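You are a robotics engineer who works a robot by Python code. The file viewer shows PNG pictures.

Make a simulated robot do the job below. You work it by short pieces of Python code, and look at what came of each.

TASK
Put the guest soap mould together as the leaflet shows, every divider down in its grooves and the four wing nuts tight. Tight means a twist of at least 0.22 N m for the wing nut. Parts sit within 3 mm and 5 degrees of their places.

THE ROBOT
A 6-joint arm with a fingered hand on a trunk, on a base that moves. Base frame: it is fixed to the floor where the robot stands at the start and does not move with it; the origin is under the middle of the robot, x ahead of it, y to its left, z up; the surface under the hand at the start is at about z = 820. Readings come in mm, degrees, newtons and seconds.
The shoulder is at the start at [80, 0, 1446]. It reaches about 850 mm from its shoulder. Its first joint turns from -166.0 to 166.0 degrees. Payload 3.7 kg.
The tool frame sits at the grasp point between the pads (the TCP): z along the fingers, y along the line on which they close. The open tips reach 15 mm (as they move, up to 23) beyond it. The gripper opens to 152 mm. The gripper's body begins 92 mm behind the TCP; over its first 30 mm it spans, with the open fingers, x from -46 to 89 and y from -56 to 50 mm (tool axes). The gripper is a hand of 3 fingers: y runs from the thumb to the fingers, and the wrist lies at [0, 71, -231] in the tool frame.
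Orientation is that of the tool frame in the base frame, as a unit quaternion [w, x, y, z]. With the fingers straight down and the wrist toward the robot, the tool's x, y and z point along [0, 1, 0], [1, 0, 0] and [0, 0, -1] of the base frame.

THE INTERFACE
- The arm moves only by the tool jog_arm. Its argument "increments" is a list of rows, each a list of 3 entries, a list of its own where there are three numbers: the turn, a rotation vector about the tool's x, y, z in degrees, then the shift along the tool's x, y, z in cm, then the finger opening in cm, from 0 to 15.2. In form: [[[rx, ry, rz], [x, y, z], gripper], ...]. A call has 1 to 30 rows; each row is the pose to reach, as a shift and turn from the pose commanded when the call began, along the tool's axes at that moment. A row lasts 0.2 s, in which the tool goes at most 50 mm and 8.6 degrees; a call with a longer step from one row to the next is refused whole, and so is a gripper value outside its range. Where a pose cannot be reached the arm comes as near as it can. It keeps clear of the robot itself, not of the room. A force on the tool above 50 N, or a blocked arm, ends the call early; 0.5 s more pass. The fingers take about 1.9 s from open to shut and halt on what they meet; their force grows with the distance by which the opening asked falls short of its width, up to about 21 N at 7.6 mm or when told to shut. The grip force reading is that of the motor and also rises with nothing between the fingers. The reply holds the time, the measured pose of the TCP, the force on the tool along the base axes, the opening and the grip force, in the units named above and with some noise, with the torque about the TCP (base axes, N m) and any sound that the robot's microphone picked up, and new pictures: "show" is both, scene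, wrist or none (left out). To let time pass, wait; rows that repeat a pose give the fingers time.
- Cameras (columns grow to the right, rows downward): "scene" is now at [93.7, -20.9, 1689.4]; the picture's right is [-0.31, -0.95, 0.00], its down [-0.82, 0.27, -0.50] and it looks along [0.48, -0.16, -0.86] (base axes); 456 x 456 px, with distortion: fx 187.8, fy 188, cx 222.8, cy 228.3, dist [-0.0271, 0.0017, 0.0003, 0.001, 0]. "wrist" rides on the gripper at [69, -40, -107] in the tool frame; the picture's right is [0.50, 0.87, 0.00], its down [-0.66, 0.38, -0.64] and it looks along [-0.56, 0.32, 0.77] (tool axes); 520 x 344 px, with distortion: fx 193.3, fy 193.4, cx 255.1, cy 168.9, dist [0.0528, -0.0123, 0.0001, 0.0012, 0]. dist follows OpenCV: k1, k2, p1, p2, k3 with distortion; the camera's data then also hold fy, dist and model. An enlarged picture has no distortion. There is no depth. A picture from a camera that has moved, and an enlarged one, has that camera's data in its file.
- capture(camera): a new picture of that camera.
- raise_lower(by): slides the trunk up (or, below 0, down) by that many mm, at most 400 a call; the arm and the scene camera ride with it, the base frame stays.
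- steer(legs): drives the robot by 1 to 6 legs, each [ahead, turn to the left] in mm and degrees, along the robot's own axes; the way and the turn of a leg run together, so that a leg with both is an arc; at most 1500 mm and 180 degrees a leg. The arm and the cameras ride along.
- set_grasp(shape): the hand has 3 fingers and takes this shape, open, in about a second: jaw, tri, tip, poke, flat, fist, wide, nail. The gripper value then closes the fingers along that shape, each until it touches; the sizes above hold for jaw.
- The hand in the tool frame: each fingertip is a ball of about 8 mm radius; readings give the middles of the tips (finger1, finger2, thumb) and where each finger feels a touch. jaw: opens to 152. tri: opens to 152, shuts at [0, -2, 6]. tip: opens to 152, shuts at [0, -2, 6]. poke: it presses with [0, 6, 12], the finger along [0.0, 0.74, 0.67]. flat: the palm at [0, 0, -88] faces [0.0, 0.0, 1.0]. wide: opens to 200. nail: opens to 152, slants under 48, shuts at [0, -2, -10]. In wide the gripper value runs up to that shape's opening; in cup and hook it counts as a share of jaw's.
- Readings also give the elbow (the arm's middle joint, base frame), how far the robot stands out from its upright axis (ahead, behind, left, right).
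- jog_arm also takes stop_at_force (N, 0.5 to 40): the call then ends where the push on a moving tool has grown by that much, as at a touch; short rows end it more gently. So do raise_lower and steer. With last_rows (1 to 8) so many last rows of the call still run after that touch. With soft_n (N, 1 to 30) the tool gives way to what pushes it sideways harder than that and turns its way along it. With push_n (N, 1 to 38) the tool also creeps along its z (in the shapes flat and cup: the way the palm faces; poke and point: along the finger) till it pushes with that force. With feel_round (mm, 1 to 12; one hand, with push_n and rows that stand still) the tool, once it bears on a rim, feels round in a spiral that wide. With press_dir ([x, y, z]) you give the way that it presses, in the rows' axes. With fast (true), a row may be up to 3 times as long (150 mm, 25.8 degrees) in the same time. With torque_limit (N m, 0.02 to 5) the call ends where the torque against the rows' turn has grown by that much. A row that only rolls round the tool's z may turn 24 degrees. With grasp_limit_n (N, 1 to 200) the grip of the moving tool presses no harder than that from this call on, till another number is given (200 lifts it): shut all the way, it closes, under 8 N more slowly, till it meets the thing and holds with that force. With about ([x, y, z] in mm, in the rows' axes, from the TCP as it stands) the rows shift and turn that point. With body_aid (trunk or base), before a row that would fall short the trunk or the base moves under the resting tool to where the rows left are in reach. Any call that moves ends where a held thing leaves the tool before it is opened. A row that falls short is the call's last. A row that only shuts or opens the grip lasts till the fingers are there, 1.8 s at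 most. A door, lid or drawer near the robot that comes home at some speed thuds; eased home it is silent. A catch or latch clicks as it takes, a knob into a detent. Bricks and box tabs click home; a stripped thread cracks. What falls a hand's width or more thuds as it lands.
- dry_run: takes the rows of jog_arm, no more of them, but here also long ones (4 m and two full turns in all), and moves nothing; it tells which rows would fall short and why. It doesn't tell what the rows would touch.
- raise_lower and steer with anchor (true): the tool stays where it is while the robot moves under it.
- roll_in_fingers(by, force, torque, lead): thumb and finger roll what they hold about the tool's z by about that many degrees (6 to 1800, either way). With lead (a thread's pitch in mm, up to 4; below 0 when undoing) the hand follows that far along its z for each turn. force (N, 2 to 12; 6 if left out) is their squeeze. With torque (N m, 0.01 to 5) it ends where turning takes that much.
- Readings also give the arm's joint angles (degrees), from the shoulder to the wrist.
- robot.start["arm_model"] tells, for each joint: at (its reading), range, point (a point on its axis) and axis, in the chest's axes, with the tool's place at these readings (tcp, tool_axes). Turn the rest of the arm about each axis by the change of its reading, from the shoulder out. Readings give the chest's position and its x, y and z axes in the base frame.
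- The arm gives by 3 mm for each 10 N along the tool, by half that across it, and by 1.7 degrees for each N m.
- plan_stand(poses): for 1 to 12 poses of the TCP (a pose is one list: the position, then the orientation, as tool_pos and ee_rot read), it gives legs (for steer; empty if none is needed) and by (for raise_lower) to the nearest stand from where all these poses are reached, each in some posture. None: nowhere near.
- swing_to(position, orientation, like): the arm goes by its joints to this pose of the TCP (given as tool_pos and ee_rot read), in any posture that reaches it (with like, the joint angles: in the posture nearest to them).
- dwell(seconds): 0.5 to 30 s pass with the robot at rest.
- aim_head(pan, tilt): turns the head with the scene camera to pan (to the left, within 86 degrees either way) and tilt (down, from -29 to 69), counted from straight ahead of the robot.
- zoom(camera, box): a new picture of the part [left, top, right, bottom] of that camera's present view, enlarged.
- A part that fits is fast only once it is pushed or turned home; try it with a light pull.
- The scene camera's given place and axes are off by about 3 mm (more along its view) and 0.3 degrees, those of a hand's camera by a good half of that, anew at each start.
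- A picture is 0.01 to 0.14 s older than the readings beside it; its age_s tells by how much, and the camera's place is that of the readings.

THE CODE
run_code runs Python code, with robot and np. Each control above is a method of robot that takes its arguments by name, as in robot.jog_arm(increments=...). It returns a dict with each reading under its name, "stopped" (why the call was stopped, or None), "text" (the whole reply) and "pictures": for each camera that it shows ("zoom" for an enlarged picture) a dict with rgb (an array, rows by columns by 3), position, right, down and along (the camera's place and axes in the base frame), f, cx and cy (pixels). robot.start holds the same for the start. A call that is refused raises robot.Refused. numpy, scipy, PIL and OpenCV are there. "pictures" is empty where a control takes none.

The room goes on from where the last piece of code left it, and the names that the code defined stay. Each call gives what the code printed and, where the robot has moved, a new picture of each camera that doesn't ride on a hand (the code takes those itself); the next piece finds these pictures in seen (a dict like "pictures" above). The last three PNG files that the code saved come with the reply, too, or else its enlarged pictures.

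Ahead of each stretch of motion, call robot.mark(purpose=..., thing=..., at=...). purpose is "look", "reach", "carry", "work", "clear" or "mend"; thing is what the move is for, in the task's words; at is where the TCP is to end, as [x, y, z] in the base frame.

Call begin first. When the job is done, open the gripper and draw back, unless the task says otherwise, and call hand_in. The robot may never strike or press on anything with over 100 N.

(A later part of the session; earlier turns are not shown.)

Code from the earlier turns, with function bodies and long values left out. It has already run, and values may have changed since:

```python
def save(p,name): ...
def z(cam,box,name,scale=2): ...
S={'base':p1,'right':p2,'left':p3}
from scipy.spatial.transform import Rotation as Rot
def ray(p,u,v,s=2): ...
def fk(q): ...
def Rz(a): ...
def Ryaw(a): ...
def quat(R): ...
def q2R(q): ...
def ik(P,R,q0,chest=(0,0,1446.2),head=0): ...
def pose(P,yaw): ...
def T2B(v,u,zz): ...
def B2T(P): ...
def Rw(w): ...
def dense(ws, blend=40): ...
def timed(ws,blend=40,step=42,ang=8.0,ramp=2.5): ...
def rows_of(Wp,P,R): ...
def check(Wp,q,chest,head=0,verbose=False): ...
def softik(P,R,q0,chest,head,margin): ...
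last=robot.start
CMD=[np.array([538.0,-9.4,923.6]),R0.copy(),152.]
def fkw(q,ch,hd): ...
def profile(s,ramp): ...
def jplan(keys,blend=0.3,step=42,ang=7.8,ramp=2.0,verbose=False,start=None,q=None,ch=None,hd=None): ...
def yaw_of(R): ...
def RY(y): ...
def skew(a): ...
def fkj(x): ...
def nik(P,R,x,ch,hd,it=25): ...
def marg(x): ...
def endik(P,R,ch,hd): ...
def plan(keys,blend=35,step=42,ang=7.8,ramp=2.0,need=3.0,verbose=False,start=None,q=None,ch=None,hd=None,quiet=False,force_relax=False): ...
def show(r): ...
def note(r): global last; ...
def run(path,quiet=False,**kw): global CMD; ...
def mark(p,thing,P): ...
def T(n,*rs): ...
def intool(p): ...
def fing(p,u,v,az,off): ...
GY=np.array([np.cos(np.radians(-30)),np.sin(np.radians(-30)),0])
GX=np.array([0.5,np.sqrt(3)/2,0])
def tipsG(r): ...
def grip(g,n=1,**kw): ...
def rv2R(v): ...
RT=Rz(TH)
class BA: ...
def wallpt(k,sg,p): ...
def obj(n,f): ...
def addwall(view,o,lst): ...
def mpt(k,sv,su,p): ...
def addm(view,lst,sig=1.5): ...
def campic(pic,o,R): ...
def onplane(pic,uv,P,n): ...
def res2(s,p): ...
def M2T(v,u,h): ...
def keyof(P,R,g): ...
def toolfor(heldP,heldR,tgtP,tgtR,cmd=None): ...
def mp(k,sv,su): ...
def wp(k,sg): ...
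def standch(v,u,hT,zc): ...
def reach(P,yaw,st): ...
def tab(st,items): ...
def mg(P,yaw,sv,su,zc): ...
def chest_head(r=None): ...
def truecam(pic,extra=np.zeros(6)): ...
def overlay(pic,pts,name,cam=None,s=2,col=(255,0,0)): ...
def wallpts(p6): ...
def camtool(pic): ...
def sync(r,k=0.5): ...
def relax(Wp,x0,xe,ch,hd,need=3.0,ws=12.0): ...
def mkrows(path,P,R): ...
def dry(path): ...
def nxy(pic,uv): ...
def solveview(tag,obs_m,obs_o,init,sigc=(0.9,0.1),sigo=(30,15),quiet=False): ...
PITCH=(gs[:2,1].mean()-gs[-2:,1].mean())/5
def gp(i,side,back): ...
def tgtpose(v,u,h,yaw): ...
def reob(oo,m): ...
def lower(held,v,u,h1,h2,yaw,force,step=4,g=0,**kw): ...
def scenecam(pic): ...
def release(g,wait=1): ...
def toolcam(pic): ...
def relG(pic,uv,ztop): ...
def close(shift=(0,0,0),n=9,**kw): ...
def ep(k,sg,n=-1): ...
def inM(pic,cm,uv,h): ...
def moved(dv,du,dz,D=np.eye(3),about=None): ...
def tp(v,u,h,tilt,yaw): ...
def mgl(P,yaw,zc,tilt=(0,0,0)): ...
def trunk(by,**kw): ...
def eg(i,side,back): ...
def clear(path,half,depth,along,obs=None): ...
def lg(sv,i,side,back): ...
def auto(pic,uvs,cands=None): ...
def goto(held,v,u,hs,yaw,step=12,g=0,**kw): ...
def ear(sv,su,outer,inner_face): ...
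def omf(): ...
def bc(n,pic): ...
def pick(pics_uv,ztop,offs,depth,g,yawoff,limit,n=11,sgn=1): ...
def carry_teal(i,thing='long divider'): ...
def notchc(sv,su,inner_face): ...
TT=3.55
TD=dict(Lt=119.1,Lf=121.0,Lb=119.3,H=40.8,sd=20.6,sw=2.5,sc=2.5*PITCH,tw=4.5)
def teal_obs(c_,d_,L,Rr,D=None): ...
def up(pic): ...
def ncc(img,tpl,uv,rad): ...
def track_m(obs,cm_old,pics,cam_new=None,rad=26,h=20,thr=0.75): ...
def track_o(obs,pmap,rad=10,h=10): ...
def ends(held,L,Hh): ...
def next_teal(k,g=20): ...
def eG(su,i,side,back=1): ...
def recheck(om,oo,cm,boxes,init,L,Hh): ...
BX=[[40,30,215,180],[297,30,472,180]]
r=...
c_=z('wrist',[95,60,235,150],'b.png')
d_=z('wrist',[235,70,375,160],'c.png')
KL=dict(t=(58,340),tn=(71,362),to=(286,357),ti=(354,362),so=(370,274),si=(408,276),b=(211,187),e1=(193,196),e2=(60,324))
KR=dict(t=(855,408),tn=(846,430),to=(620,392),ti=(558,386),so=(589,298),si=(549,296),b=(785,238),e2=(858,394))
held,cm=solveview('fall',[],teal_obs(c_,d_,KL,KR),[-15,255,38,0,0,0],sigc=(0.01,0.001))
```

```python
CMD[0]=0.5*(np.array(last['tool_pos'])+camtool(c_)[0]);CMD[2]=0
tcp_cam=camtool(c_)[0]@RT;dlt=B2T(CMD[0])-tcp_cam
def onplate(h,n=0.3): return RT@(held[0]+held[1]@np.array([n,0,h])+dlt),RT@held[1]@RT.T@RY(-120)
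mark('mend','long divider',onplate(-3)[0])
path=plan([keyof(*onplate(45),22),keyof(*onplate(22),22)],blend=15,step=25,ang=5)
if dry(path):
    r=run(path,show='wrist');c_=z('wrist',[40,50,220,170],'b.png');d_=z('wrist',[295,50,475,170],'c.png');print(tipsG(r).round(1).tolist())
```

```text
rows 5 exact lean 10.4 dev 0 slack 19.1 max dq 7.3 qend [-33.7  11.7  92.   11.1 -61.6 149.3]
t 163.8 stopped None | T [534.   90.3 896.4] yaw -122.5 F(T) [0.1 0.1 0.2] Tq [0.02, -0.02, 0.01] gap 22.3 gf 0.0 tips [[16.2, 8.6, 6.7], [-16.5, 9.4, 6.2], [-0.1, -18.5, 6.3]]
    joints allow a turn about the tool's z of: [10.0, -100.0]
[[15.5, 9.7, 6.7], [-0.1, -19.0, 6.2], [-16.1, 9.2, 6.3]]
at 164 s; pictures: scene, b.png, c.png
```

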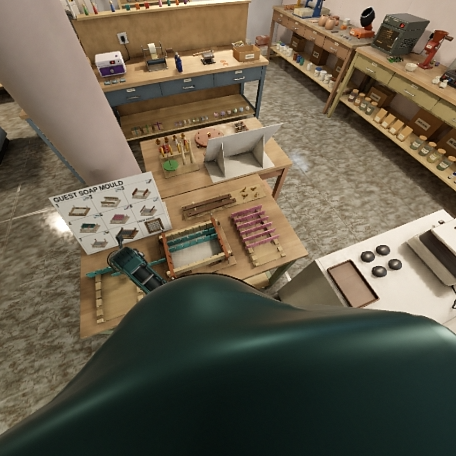

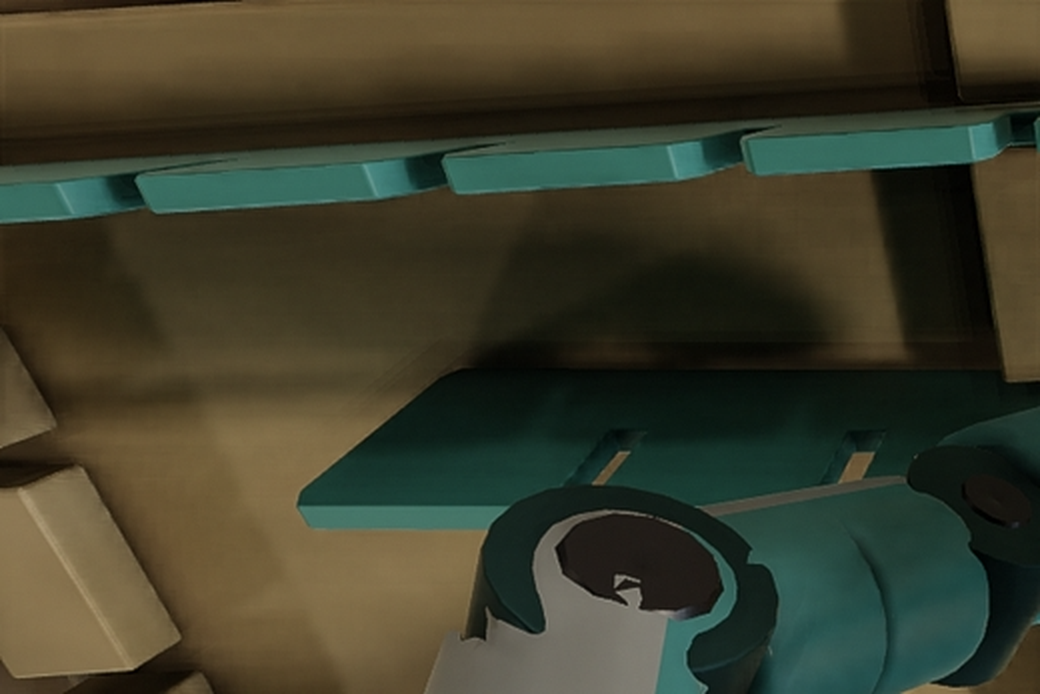

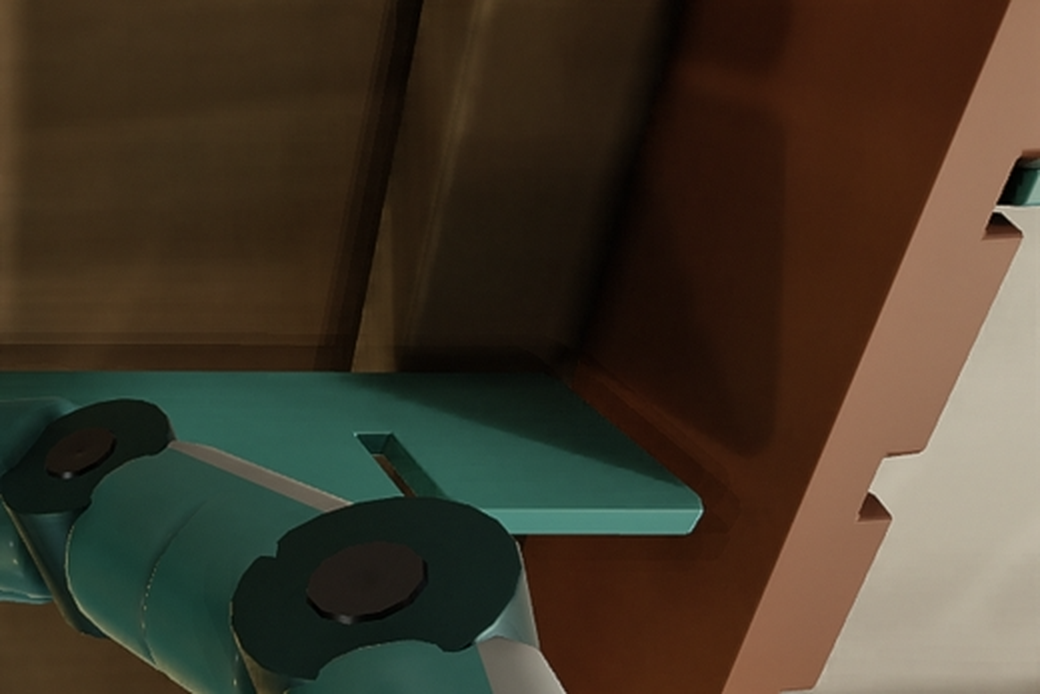

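```python
def edge_in_tool(pu,L):
    rs=[ray(toolcam(p),*uv) for p,uv in pu]
    X=[o+d*(50-o[2])/d[2] for o,d in rs];o=rs[0][0];k=L/np.linalg.norm(X[0]-X[1]);X=[o+(x-o)*k for x in X]
    m=(X[0]+X[1])/2;dv=X[1]-X[0];return np.array([m@GX,m@GY,m[2]]),np.degrees(np.arctan2(dv@GY,dv@GX))
def pick2(pu,L,offs,depth,g,limit,n=9):
    m,dy=edge_in_tool(pu,L);print('edge in grasp axes',m,'yaw %.2f'%dy)
    R=CMD[1]@Rz(-dy).T if False else CMD[1]@Rot.from_rotvec([0,0,-np.radians(dy)]).as_matrix()
    lat=m[0]*GX+(m[1]+offs)*GY
    path=plan([keyof(CMD[0]+CMD[1]@(lat+[0,0,max(m[2]-17,3)]),R,g),keyof(CMD[0]+CMD[1]@(lat+[0,0,m[2]+depth-6]),R,g)],blend=4,step=10,ramp=1.5)
    r=run(path,stop_at_force=4)
    if r['stopped']: return r
    return close((0,0,0),n=n,grasp_limit_n=limit)
print(np.cross(GX,GY))
r=pick2([(c_,(297,505)),(d_,(703,510))],238.2,-1.5,9,22,14)
save(r['pictures']['wrist'],'a.png');S['g3']=z('wrist',[196,95,316,205],'b.png')
```

```text
[ 0.  0. -1.]
edge in grasp axes [-1.1  1.8 22. ] yaw -0.12
rows 4 exact lean 10.4 dev 0 slack 19.6 max dq 2.2 qend [-33.6  12.1  85.8  11.9 -56.  147.9]
t 165.4 stopped None | T [538.7  91.4 872.5] yaw -122.5 F(T) [ 0.2 -0.3 -0.6] Tq [-0.02, -0.0, 0.03] gap 22.4 gf 0.0 tips [[16.2, 8.6, 6.7], [-16.5, 9.4, 6.2], [-0.1, -18.5, 6.3]]
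    joints allow a turn about the tool's z of: [10.0, -330.0]
t 167.9 stopped None | T [540.   89.2 871.5] yaw -122.3 F(T) [2.6 0.3 0. ] Tq [-0.03, -0.02, 0.05] gap 2.5 gf 9.6 tips [[6.3, 4.1, 6.1], [-11.5, 5.7, 6.0], [0.2, -6.8, 4.9]]
    mean force: [1.08, -0.24, 0.18] | touch: [[2.1, 3.4, 7.8], [-5.6, 2.6, 6.5], [-0.7, -3.1, 6.3]] | joints allow a turn about the tool's z of: [10.0, -330.0]
[[6.700704155516197, 3.405960043841964, 6.1], [-0.8136551984286999, -12.809292143521045, 6.0], [-5.788972745734183, 3.573205080756887, 4.9]]
at 168 s; pictures: scene, a.png, b.png
```

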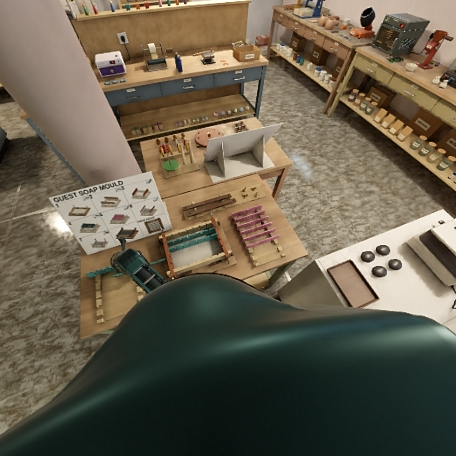

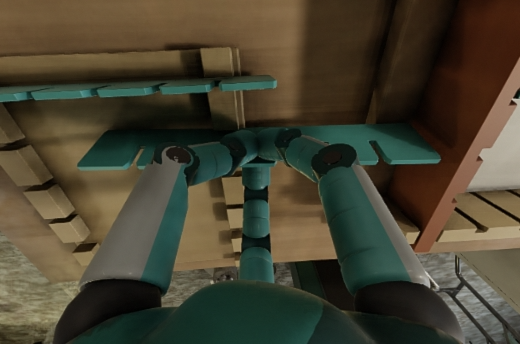

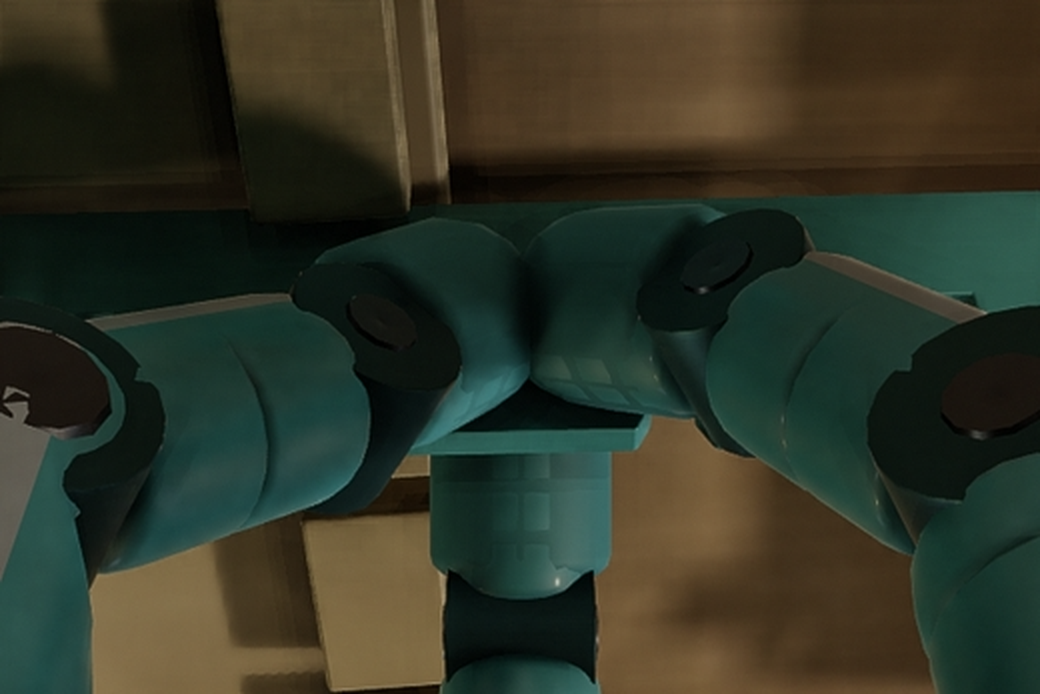

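```python
r=close((1.5,0,0),n=7,grasp_limit_n=200);S['g4']=z('wrist',[196,95,316,205],'b.png')
```

```text
t 169.8 stopped None | T [539.8  89.6 872.2] yaw -122.3 F(T) [-0.4  0.5  0.1] Tq [0.03, 0.01, 0.0] gap 2.8 gf 14.7 tips [[6.2, 4.1, 4.5], [-10.1, 5.5, 5.7], [-0.2, -6.4, 5.7]]
    mean force: [-0.25, 0.18, 0.28] | touch: [-, [-5.4, 2.7, 6.0], [-1.3, -1.5, 4.9]] | joints allow a turn about the tool's z of: [10.0, -330.0]
[[6.650704155516198, 3.3193575034635208, 4.5], [-0.28686027918558743, -11.49685657822283, 5.7], [-5.642562584220407, 3.026794919243112, 5.7]]
at 170 s; pictures: scene, b.png
```

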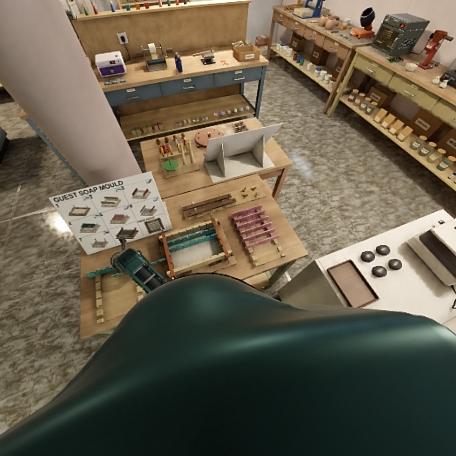

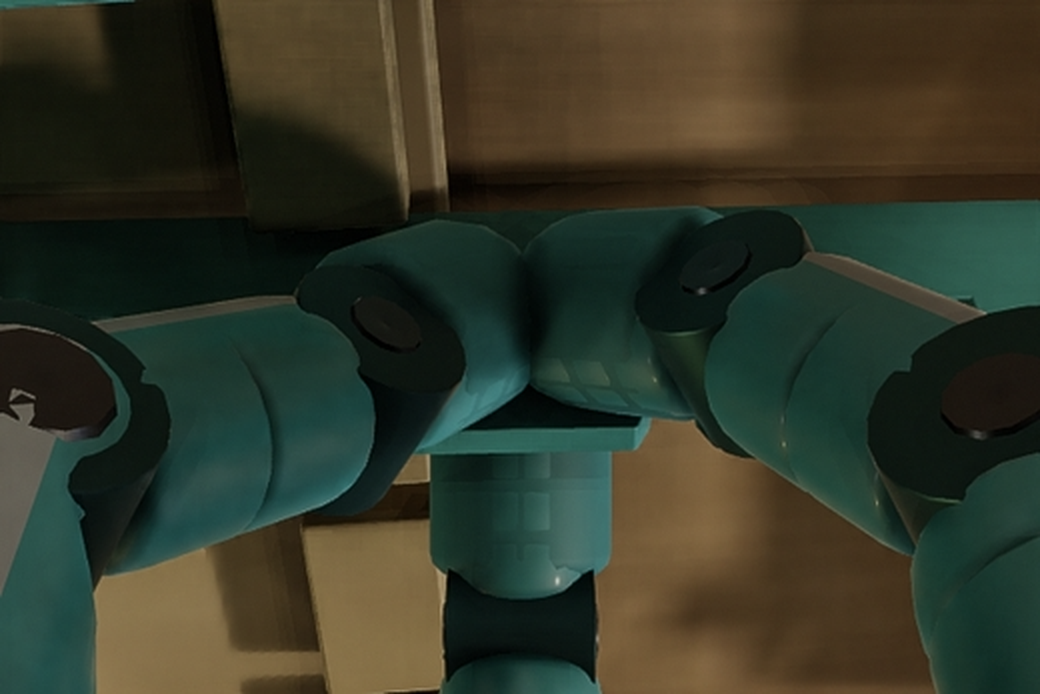

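```python
sync(r,0.5)
P=CMD[0]+CMD[1]@np.array([0,0,-22]);Tn=B2T(P)
path=plan([keyof(P,CMD[1],0),(T2B(Tn[0],Tn[1]+8,925),-120,0)],blend=8,step=14,ang=4,ramp=2)
r=run(path,show='wrist');print(tipsG(r).round(1).tolist());save(r['pictures']['wrist'],'a.png');S['g5']=z('wrist',[196,95,316,205],'b.png')
```

```text
sync [array([539.8,  89.6, 872.2]), array([540.1,  91. , 872.4])] err [-1.8 -0.6  0.6] [-0.01, -0.12, 0.22]
rows 7 exact lean 10.5 dev 0 slack 20.0 max dq 4.4 qend [-29.8  18.4  89.8  20.8 -73.8 148.4]
t 171.7 stopped None | T [536.4  99.3 926. ] yaw -120.2 F(T) [ 0.5 -0.2  0.4] Tq [-0.02, -0.05, -0.03] gap 2.4 gf 14.7 tips [[6.2, 4.1, 4.5], [-10.1, 5.5, 5.7], [-0.2, -6.4, 5.7]]
    touch: [-, [-6.0, 2.9, 6.0], [-2.2, -1.8, 5.0]] | joints allow a turn about the tool's z of: [20.0, -90.0]
[[6.7, 3.3, 4.5], [-0.3, -11.5, 5.7], [-5.6, 3.0, 5.7]]
at 172 s; pictures: scene, a.png, b.png
```

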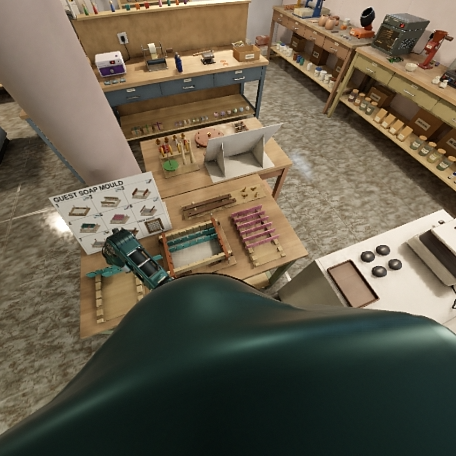

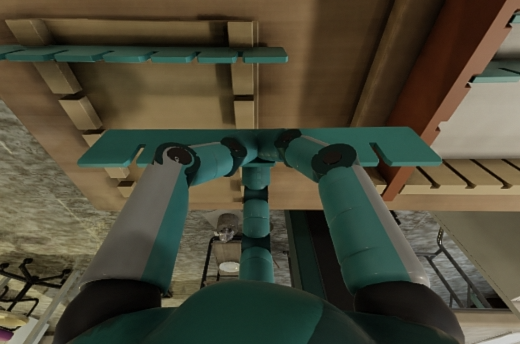

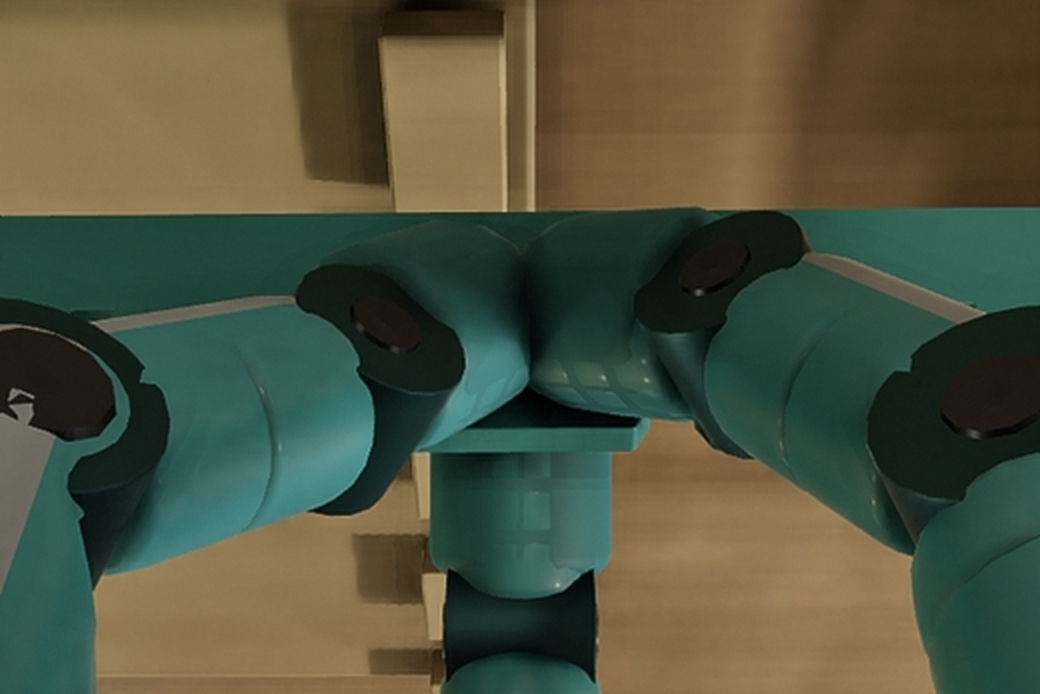

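```python
import inspect
print(TD,TT); print(GX,GY); print(CMD, B2T(CMD[0]), keyof(*CMD))
w=robot.capture(camera='wrist')['pictures']['wrist']; save(w,'a.png') 
s=robot.capture(camera='scene')['pictures']['scene']
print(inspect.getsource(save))
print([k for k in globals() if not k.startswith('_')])
```

```text
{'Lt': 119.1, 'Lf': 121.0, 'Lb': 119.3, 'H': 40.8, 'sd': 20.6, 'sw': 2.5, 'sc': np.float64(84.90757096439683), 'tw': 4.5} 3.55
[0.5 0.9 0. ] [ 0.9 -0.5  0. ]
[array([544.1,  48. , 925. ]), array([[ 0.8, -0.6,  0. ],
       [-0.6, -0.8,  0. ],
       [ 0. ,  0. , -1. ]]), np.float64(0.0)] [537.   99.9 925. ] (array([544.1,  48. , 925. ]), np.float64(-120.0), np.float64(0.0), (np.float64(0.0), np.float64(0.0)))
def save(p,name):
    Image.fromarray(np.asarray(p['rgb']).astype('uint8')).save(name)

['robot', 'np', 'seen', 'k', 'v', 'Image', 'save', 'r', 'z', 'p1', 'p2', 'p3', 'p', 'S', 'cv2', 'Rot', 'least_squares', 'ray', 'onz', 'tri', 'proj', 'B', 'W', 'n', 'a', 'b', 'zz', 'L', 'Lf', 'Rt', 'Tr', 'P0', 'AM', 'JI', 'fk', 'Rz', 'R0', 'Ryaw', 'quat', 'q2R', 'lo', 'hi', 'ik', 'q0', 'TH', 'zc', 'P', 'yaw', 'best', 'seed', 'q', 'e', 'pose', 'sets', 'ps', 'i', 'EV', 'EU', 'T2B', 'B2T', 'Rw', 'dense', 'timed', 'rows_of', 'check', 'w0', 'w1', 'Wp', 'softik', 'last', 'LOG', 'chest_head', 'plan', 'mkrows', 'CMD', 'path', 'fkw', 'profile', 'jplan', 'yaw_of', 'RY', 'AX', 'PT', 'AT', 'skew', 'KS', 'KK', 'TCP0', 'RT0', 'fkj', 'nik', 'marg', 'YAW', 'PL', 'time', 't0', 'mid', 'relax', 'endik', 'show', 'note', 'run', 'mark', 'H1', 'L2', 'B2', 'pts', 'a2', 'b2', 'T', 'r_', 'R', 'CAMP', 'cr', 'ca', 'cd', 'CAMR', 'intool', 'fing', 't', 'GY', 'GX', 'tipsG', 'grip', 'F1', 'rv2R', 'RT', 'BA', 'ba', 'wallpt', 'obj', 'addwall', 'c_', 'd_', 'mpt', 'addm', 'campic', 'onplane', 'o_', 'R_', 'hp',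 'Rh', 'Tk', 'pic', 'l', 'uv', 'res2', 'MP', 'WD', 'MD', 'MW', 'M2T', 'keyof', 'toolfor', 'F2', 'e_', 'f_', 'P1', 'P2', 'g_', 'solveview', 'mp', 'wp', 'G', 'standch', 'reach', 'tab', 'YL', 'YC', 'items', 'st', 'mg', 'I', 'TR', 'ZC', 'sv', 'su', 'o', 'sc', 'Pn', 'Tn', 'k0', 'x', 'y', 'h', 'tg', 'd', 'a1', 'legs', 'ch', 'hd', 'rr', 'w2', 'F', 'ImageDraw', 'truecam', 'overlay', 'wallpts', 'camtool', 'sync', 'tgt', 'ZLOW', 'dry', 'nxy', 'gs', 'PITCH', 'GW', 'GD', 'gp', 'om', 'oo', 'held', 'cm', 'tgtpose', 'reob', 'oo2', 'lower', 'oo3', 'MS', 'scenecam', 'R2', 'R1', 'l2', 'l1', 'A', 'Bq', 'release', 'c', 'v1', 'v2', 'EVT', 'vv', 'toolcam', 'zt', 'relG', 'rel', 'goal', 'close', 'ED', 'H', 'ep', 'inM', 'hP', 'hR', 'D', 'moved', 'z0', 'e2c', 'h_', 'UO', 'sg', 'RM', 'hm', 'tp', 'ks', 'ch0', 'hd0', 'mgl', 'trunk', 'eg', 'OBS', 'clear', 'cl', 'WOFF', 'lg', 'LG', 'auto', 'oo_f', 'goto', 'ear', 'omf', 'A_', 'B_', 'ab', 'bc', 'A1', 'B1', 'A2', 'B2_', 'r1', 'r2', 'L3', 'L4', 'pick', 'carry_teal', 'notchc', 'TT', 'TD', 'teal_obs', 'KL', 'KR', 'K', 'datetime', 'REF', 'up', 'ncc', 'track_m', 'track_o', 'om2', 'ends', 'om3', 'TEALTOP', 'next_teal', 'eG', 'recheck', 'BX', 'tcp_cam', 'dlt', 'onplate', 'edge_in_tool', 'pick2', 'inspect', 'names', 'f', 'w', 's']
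at 172 s; pictures: a.png
```

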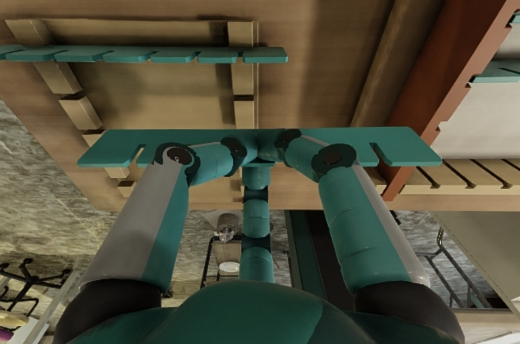

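```python
Tn=B2T(CMD[0]);y=keyof(CMD[0],CMD[1],0)[1];tg=M2T(-0.5*PITCH+3,0,93)
mark('carry','long divider',T2B(tg[0],tg[1],880))
path=plan([(T2B(Tn[0],Tn[1]-10,953),y,0),(T2B(tg[0],tg[1],953),-119.8,0),(T2B(*tg),-119.8,0)],blend=[22,15],step=34,ramp=2.5)
print(clear(path,121,42,GX))
if dry(path):
    r=run(path,show='wrist');sync(r);print(tipsG(r).round(1).tolist())
    save(r['pictures']['wrist'],'a.png')
    c_=z('wrist',BX[0],'b.png');d_=z('wrist',BX[1],'c.png')
```

```text
rows 12 exact lean 0.0 dev 0 slack 12.6 max dq 5.1 qend [ 11.1  13.   99.2  38.2 -96.6 116.9]
[4, 20, 26, 26, 26, 26, 26, 26, 26, 25, 10, 4]
t 174.6 stopped None | T [ 540.9 -171.8  931. ] yaw -120.2 F(T) [-0.5 -0.6  0.4] Tq [-0.03, -0.01, 0.0] gap 2.4 gf 14.8 tips [[5.8, 3.4, 5.6], [-10.1, 5.5, 5.7], [-0.2, -6.4, 5.7]]
    touch: [-, [-6.4, 3.2, 5.5], -] | joints allow a turn about the tool's z of: [50.0, -30.0]
sync [array([ 540.9, -171.8,  931. ]), array([ 541.3, -171.6,  931.1])] err [ 0.3 -2.   0.1] [0.21, -0.08, -0.43]
[[5.8, 3.3, 5.6], [-0.3, -11.5, 5.7], [-5.6, 3.0, 5.7]]
at 175 s; pictures: scene, a.png, b.png, c.png
```

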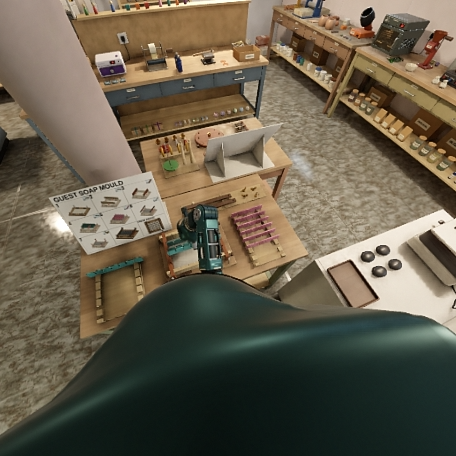

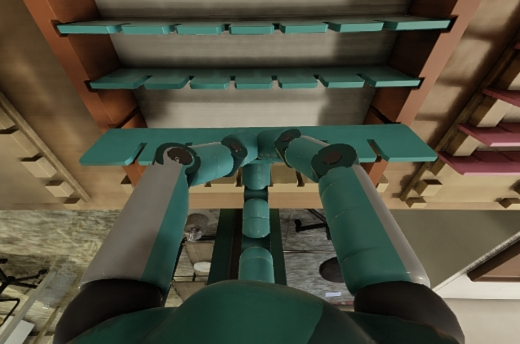

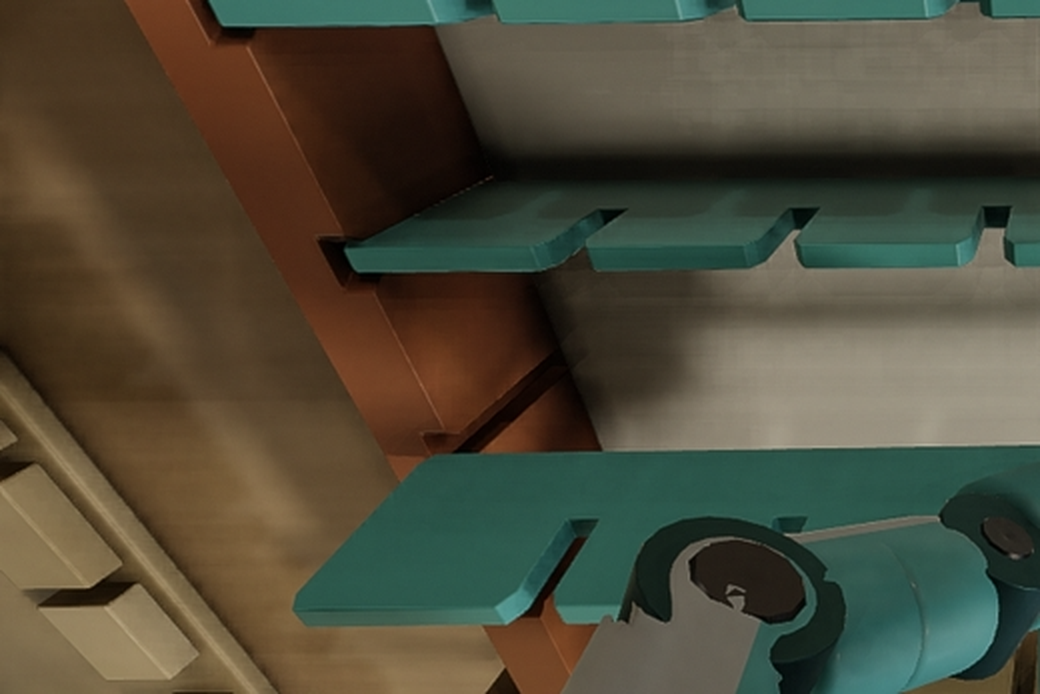

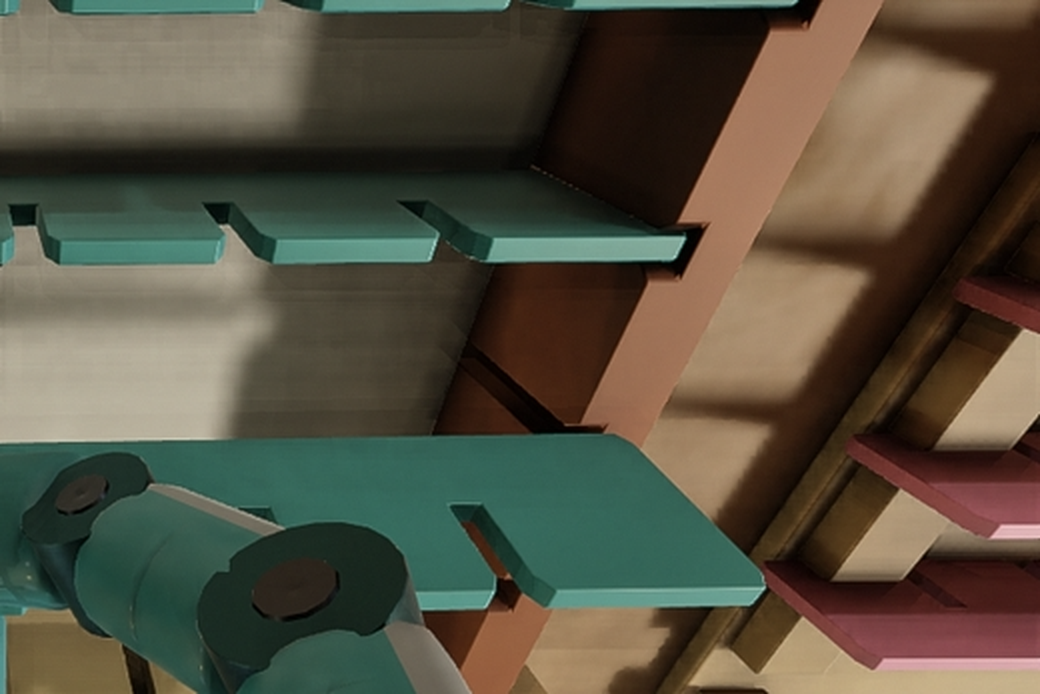

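```python
om=[(c_,eG(1,.5,1),(317,238)),(c_,eG(1,.5,-1),(345,288)),(c_,eG(1,-.5,1),(421,434)),(c_,eG(1,1.5,-1),(211,43)),
    (d_,eG(-1,.5,1),(711,224)),(d_,eG(-1,.5,-1),(682,277)),(d_,eG(-1,-.5,1),(608,427)),(d_,eG(-1,1.5,-1),(806,28))]
KL={'t':(293,610),'tn':(301,625),'to':(495,610),'ti':(556,606),'so':(569,520),'si':(599,520),'b':(433,455),'e1':(418,466),'e2':(295,598)}
KR={'t':(765,590),'tn':(757,605),'to':(553,591),'ti':(490,594),'so':(481,504),'si':(449,504),'b':(610,434),'e2':(765,578)}
oo=teal_obs(c_,d_,KL,KR)
held,cm=solveview('t3',om,oo,[-17,0,93,0,0,0],sigc=(1.2,0.12));ends(held,121,40.8)
```

```text
t3 cam [-0.27, 0.05, 1.25, 0.0, -0.02, 0.07] 
  obj in mould [-18.51, -1.99, 91.32] tilt [0.27, -4.69, 0.48] sd [0.17, 0.35, 0.21, 0.18, 0.3, 0.12] rms 1.84 bad [(0, [-2.1, -3.3]), (5, [-1.1, 2.9]), (6, [0.5, -2.8]), (9, [5.2, 1.6]), (18, [-6.2, 0.7]), (23, [2.6, 0.2])]
bottom ends [array([-16.2, 119.2,  51.2]), array([ -14.1, -122.8,   50.1])]
at 175 s; pictures: none, as the robot has not moved
```

```python
r=goto(held,-16.7,0,[89.4],0,step=4)
held,cm,om,oo,new=recheck(om,oo,cm,BX,[-16.7,0,89.4,0,0,0],121,40.8)
```

```text
rows 4 exact lean 4.7 dev 0 slack 13.7 max dq 1.8 qend [ 10.1  16.1  94.5  36.9 -98.3 119.7]
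t 175.9 stopped None | T [ 541.1 -168.8  928.6] yaw -120.1 F(T) [ 0.1 -0.2 -0.2] Tq [0.0, -0.01, 0.0] gap 2.4 gf 15.2 tips [[5.8, 3.4, 5.6], [-10.1, 5.5, 5.7], [-0.2, -6.4, 5.7]]
    touch: [-, [-5.7, 2.9, 6.4], -] | joints allow a turn about the tool's z of: [50.0, -30.0]
  held shift [([0.1, 0.1], 7), ([-0.0, -0.0], 6)]
  tracked 7
re cam [0.34, 0.82, -0.03, -0.01, 0.06, 0.12] 
  obj in mould [-16.38, 1.22, 90.13] tilt [0.1, 0.11, 0.49] sd [0.17, 0.36, 0.21, 0.18, 0.3, 0.12] rms 1.88 bad [(0, [-2.1, -3.5]), (1, [0.4, 2.7]), (2, [-1.5, -2.6]), (4, [0.3, -3.2]), (8, [5.3, 1.6]), (17, [-6.2, 0.7]), (22, [2.6, 0.2])]
bottom ends [array([-17.5, 122.3,  49.5]), array([ -15.4, -119.7,   49.1])]
at 176 s; pictures: scene, b.png, c.png
```

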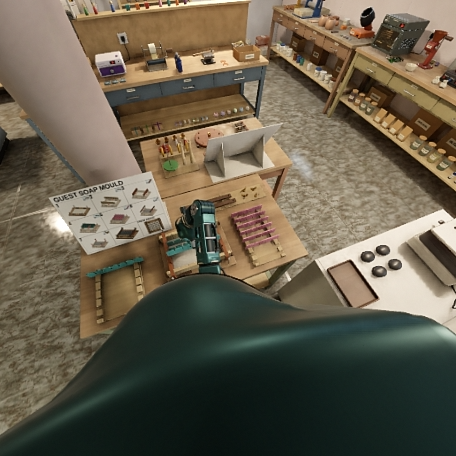

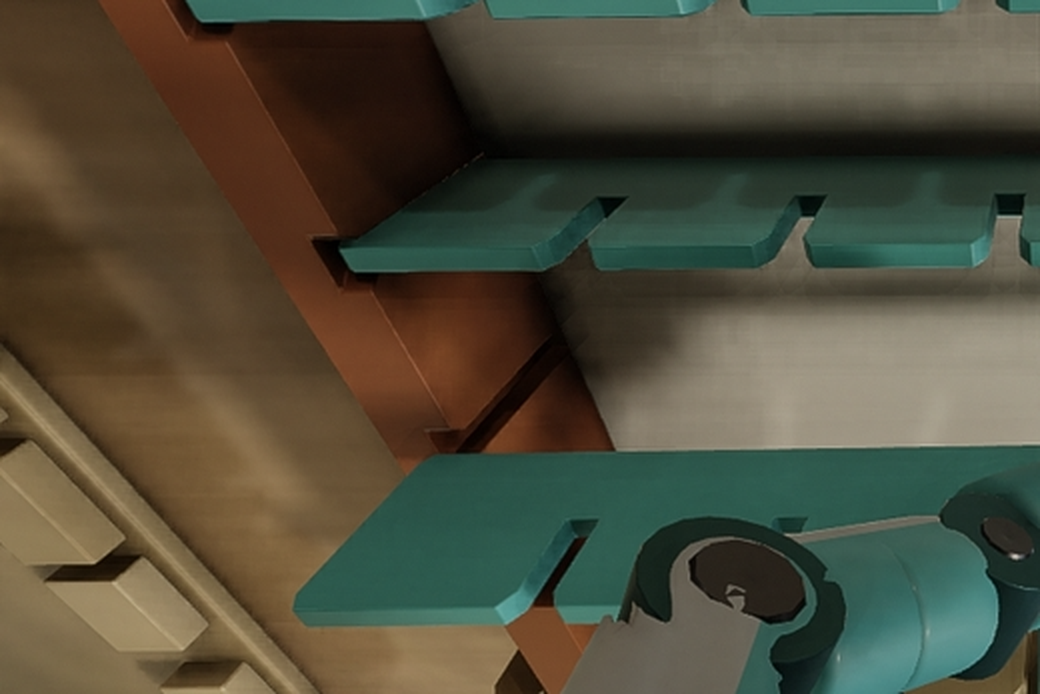

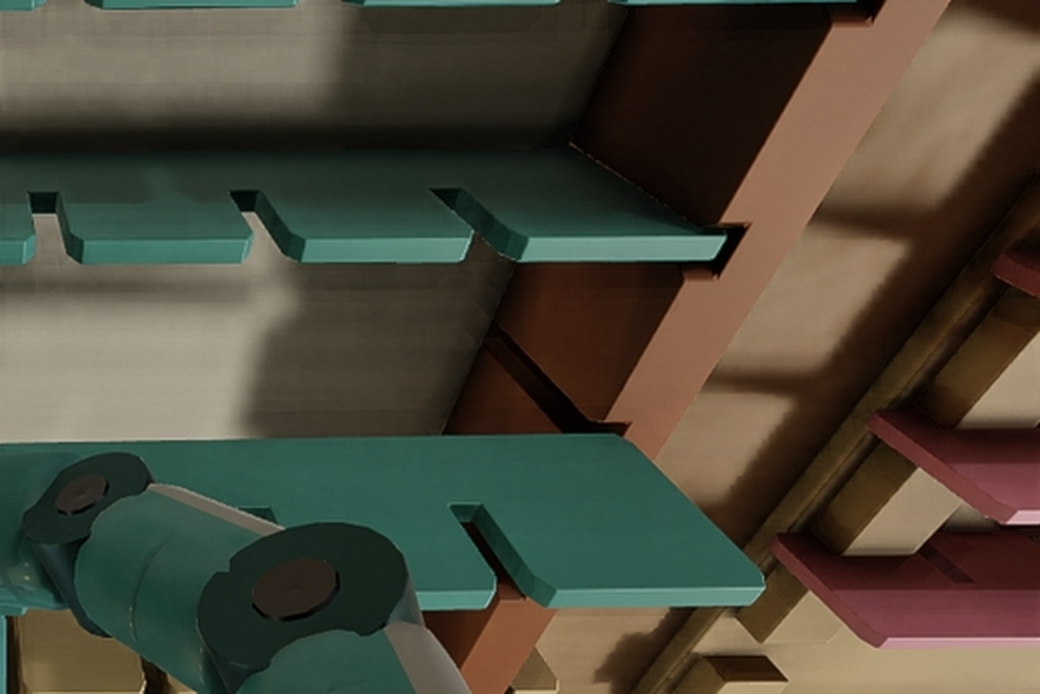

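```python
r=lower(held,-16.7,0.3,88,42.5,0.1,5,step=4)
save(r['pictures']['wrist'],'a.png');c_=z('wrist',[20,30,215,190],'b.png');d_=z('wrist',[297,30,492,190],'c.png')
```

```text
rows 14 exact lean 4.6 dev 0 slack 14.1 max dq 0.7 qend [ 10.1  14.8  86.   36.3 -90.1 113.9]
t 179.3 stopped stopped in row 14: the force on the tool changed by as much as was asked; the commanded pose now lies on the row's line, as far along as the tool got | T [ 542.7 -169.3  883.9] yaw -120.8 F(T) [ 0.3 -0.8  1.6] Tq [0.01, -0.02, 0.0] gap 3.2 gf 20.1 tips [[5.8, 3.4, 5.6], [-10.1, 5.5, 5.7], [-0.2, -6.4, 5.7]]
    touch: [-, [-6.4, 3.1, 6.0], -] | joints allow a turn about the tool's z of: [50.0, -40.0] | stopped in row 14: the force on the tool changed by as much as was asked; the commanded pose now lies on the row's line, as far along as the tool got
asked to sink 47.6, sank 44.7
at 179 s; pictures: scene, a.png, b.png, c.png
```

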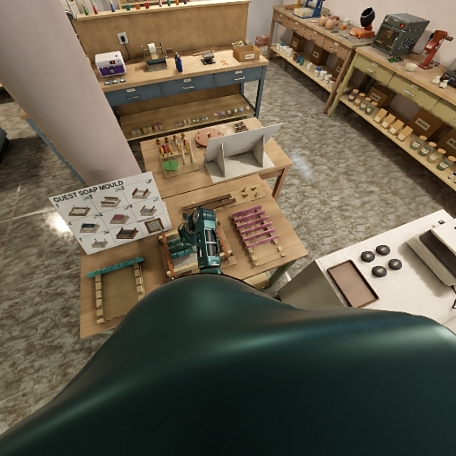

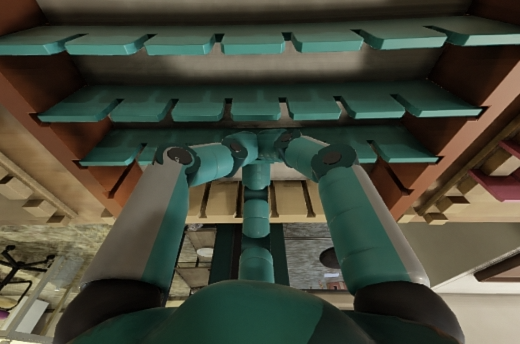

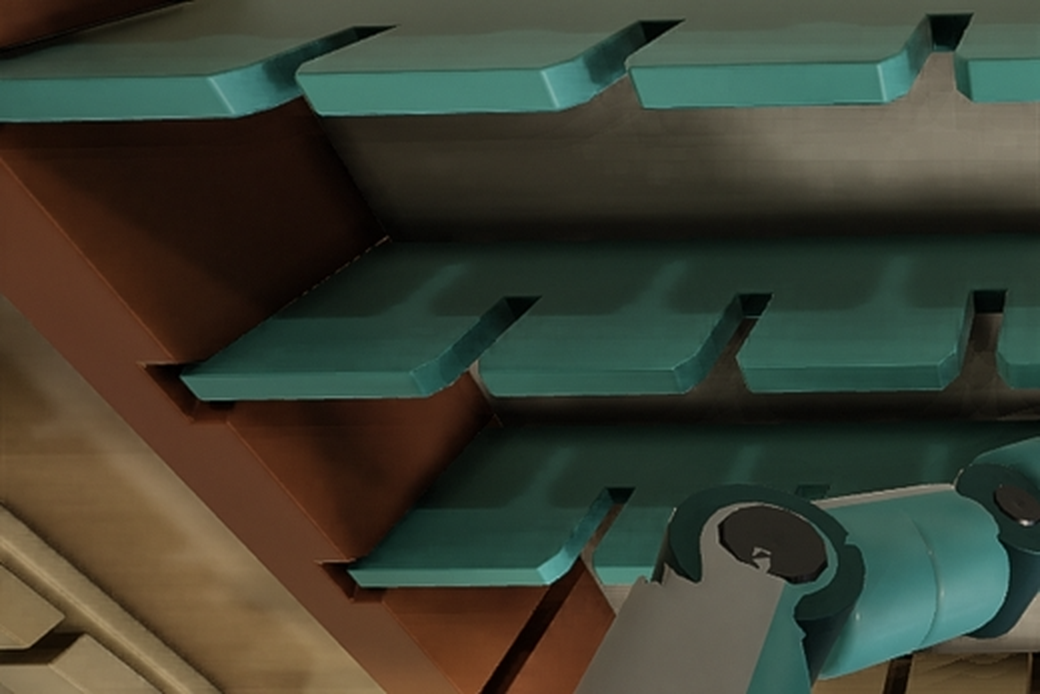

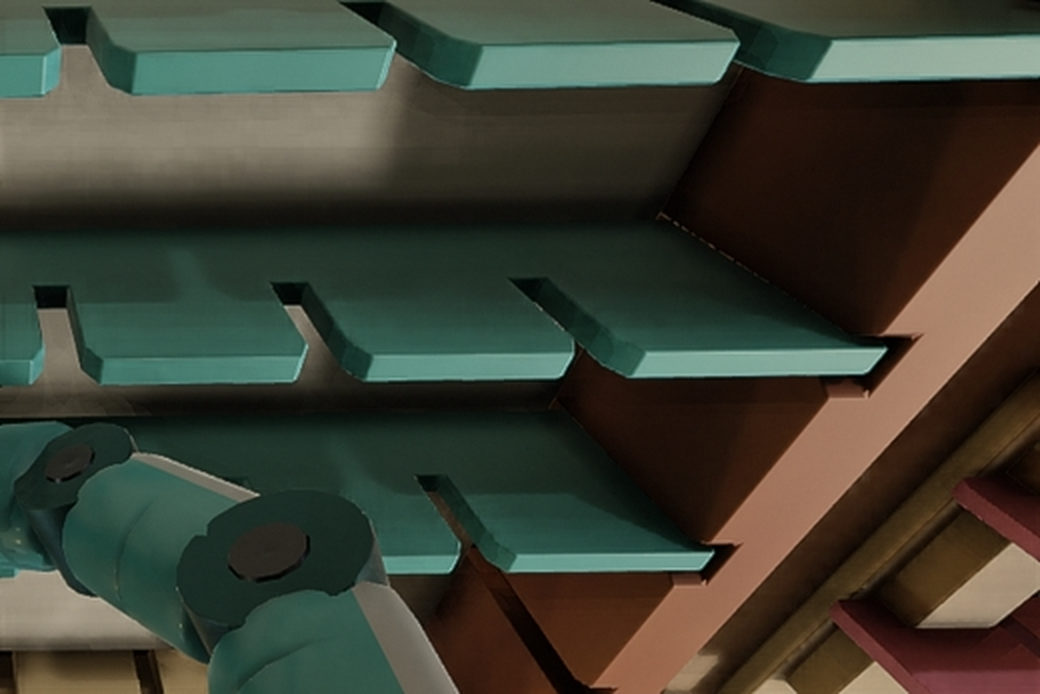

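```python
r=next_teal(3)
save(r['pictures']['wrist'],'a.png');c_=z('wrist',[40,50,220,170],'b.png');d_=z('wrist',[295,50,475,170],'c.png')
```

```text
t 180.7 stopped None | T [ 542.6 -169.2  883.5] yaw -120.8 F(T) [ 0.2  0.4 -0.3] Tq [-0.01, 0.03, 0.01] gap 13.9 gf 0.0 tips [[11.0, 5.6, 5.1], [-14.2, 8.0, 6.2], [-0.1, -12.9, 4.8]]
    mean force: [0.29, -0.2, 0.82] | joints allow a turn about the tool's z of: [50.0, -40.0]
rows 12 exact lean 4.6 dev 0 slack 18.0 max dq 10.1 qend [-37.   37.1  51.   20.1 -52.6 147.8]
t 183.4 stopped None | T [585.4 198.1 894.9] yaw -119.8 F(T) [ 0.5 -0.1  0.6] Tq [-0.02, -0.02, 0.04] gap 21.5 gf 0.0 tips [[16.5, 9.1, 6.2], [-15.6, 9.1, 6.1], [0.2, -17.6, 6.6]]
    joints allow a turn about the tool's z of: [10.0, -40.0]
sync [array([585.4, 198.1, 894.9]), array([587.1, 198.9, 895.9])] err [-0.9  1.8  0.4] [-0.33, 0.27, -0.04]
at 183 s; pictures: scene, a.png, b.png, c.png
```

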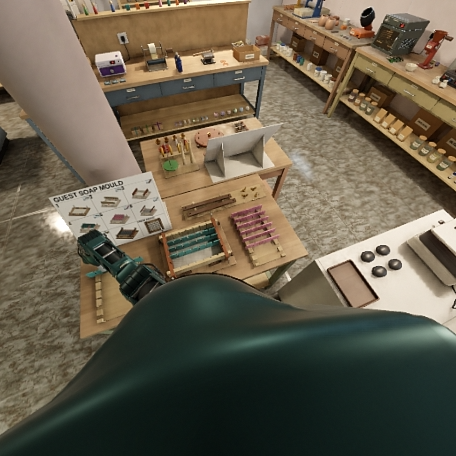

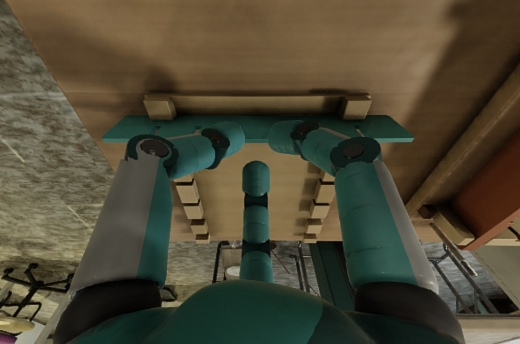

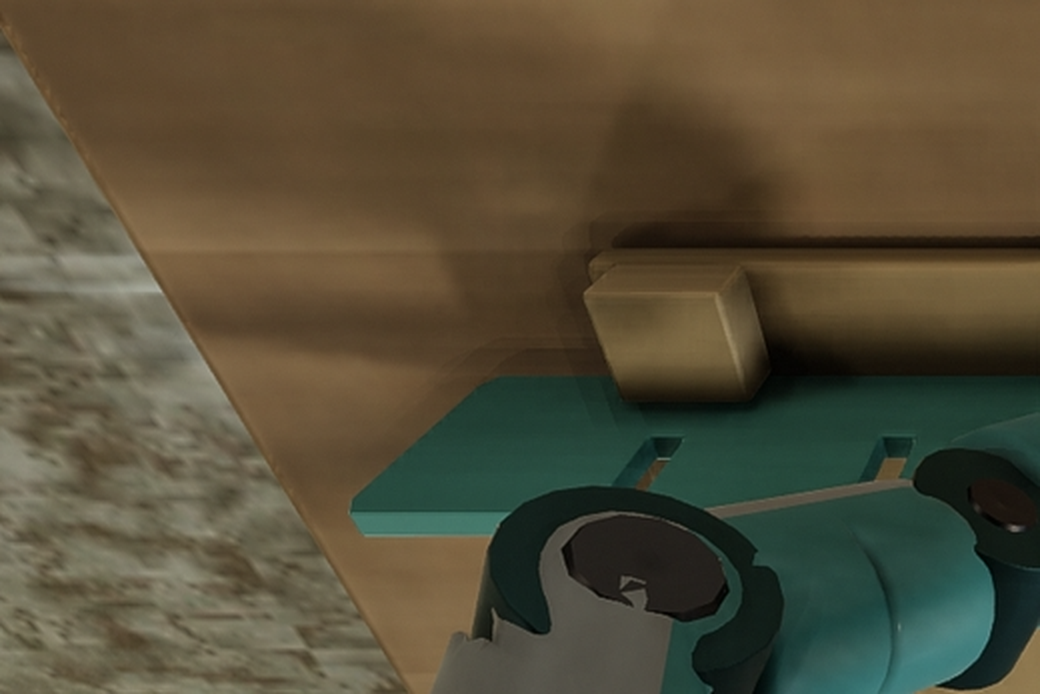

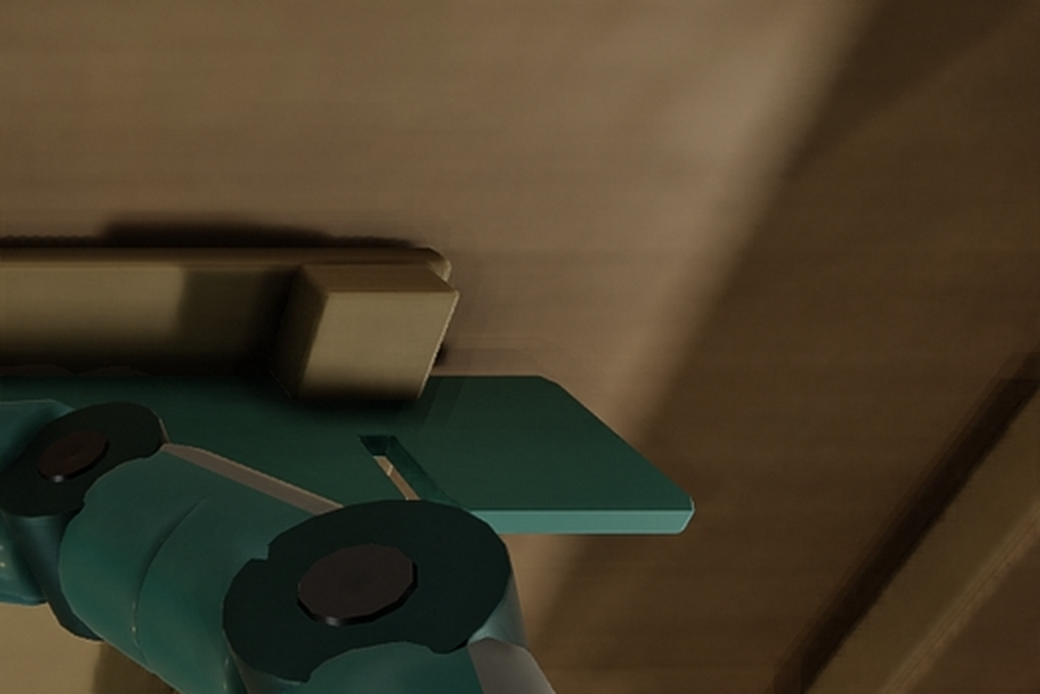

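```python
print(edge_in_tool([(c_,(350,513)),(d_,(694,510))],238.2))
r=pick2([(c_,(350,513)),(d_,(694,510))],238.2,-1.5,9,20,200,n=10)
save(r['pictures']['wrist'],'a.png')
```

```text
(array([ 1.5, -1.3, 26.1]), np.float64(0.17018577176795355))
edge in grasp axes [ 1.5 -1.3 26.1] yaw 0.17
rows 5 exact lean 0.3 dev 0 slack 21.1 max dq 3.1 qend [-37.3  38.6  41.8  22.2 -45.6 144.4]
t 185.3 stopped None | T [584.2 196.  865.6] yaw -119.8 F(T) [0.  0.7 0.5] Tq [0.03, -0.01, 0.02] gap 21.5 gf 0.1 tips [[16.5, 9.1, 6.2], [-15.6, 9.1, 6.1], [0.2, -17.6, 6.6]]
    joints allow a turn about the tool's z of: [10.0, -20.0]
t 188.1 stopped None | T [584.8 194.8 865.2] yaw -119.8 F(T) [ 1.5 -0.5  0.2] Tq [-0.03, -0.08, 0.05] gap 1.0 gf 20.9 tips [[5.8, 2.1, 5.6], [-10.7, 6.0, 5.8], [-0.3, -6.2, 4.4]]
    mean force: [0.81, -0.13, 0.12] | touch: [-, [-5.7, 3.5, 5.1], -] | joints allow a turn about the tool's z of: [10.0, -20.0]
[[4.7186533479473205, 3.9729473419497445, 5.6], [-0.15384757729336762, -12.266471820493493, 5.8], [-5.51935750346352, 2.840192378864668, 4.4]]
at 188 s; pictures: scene, a.png
```

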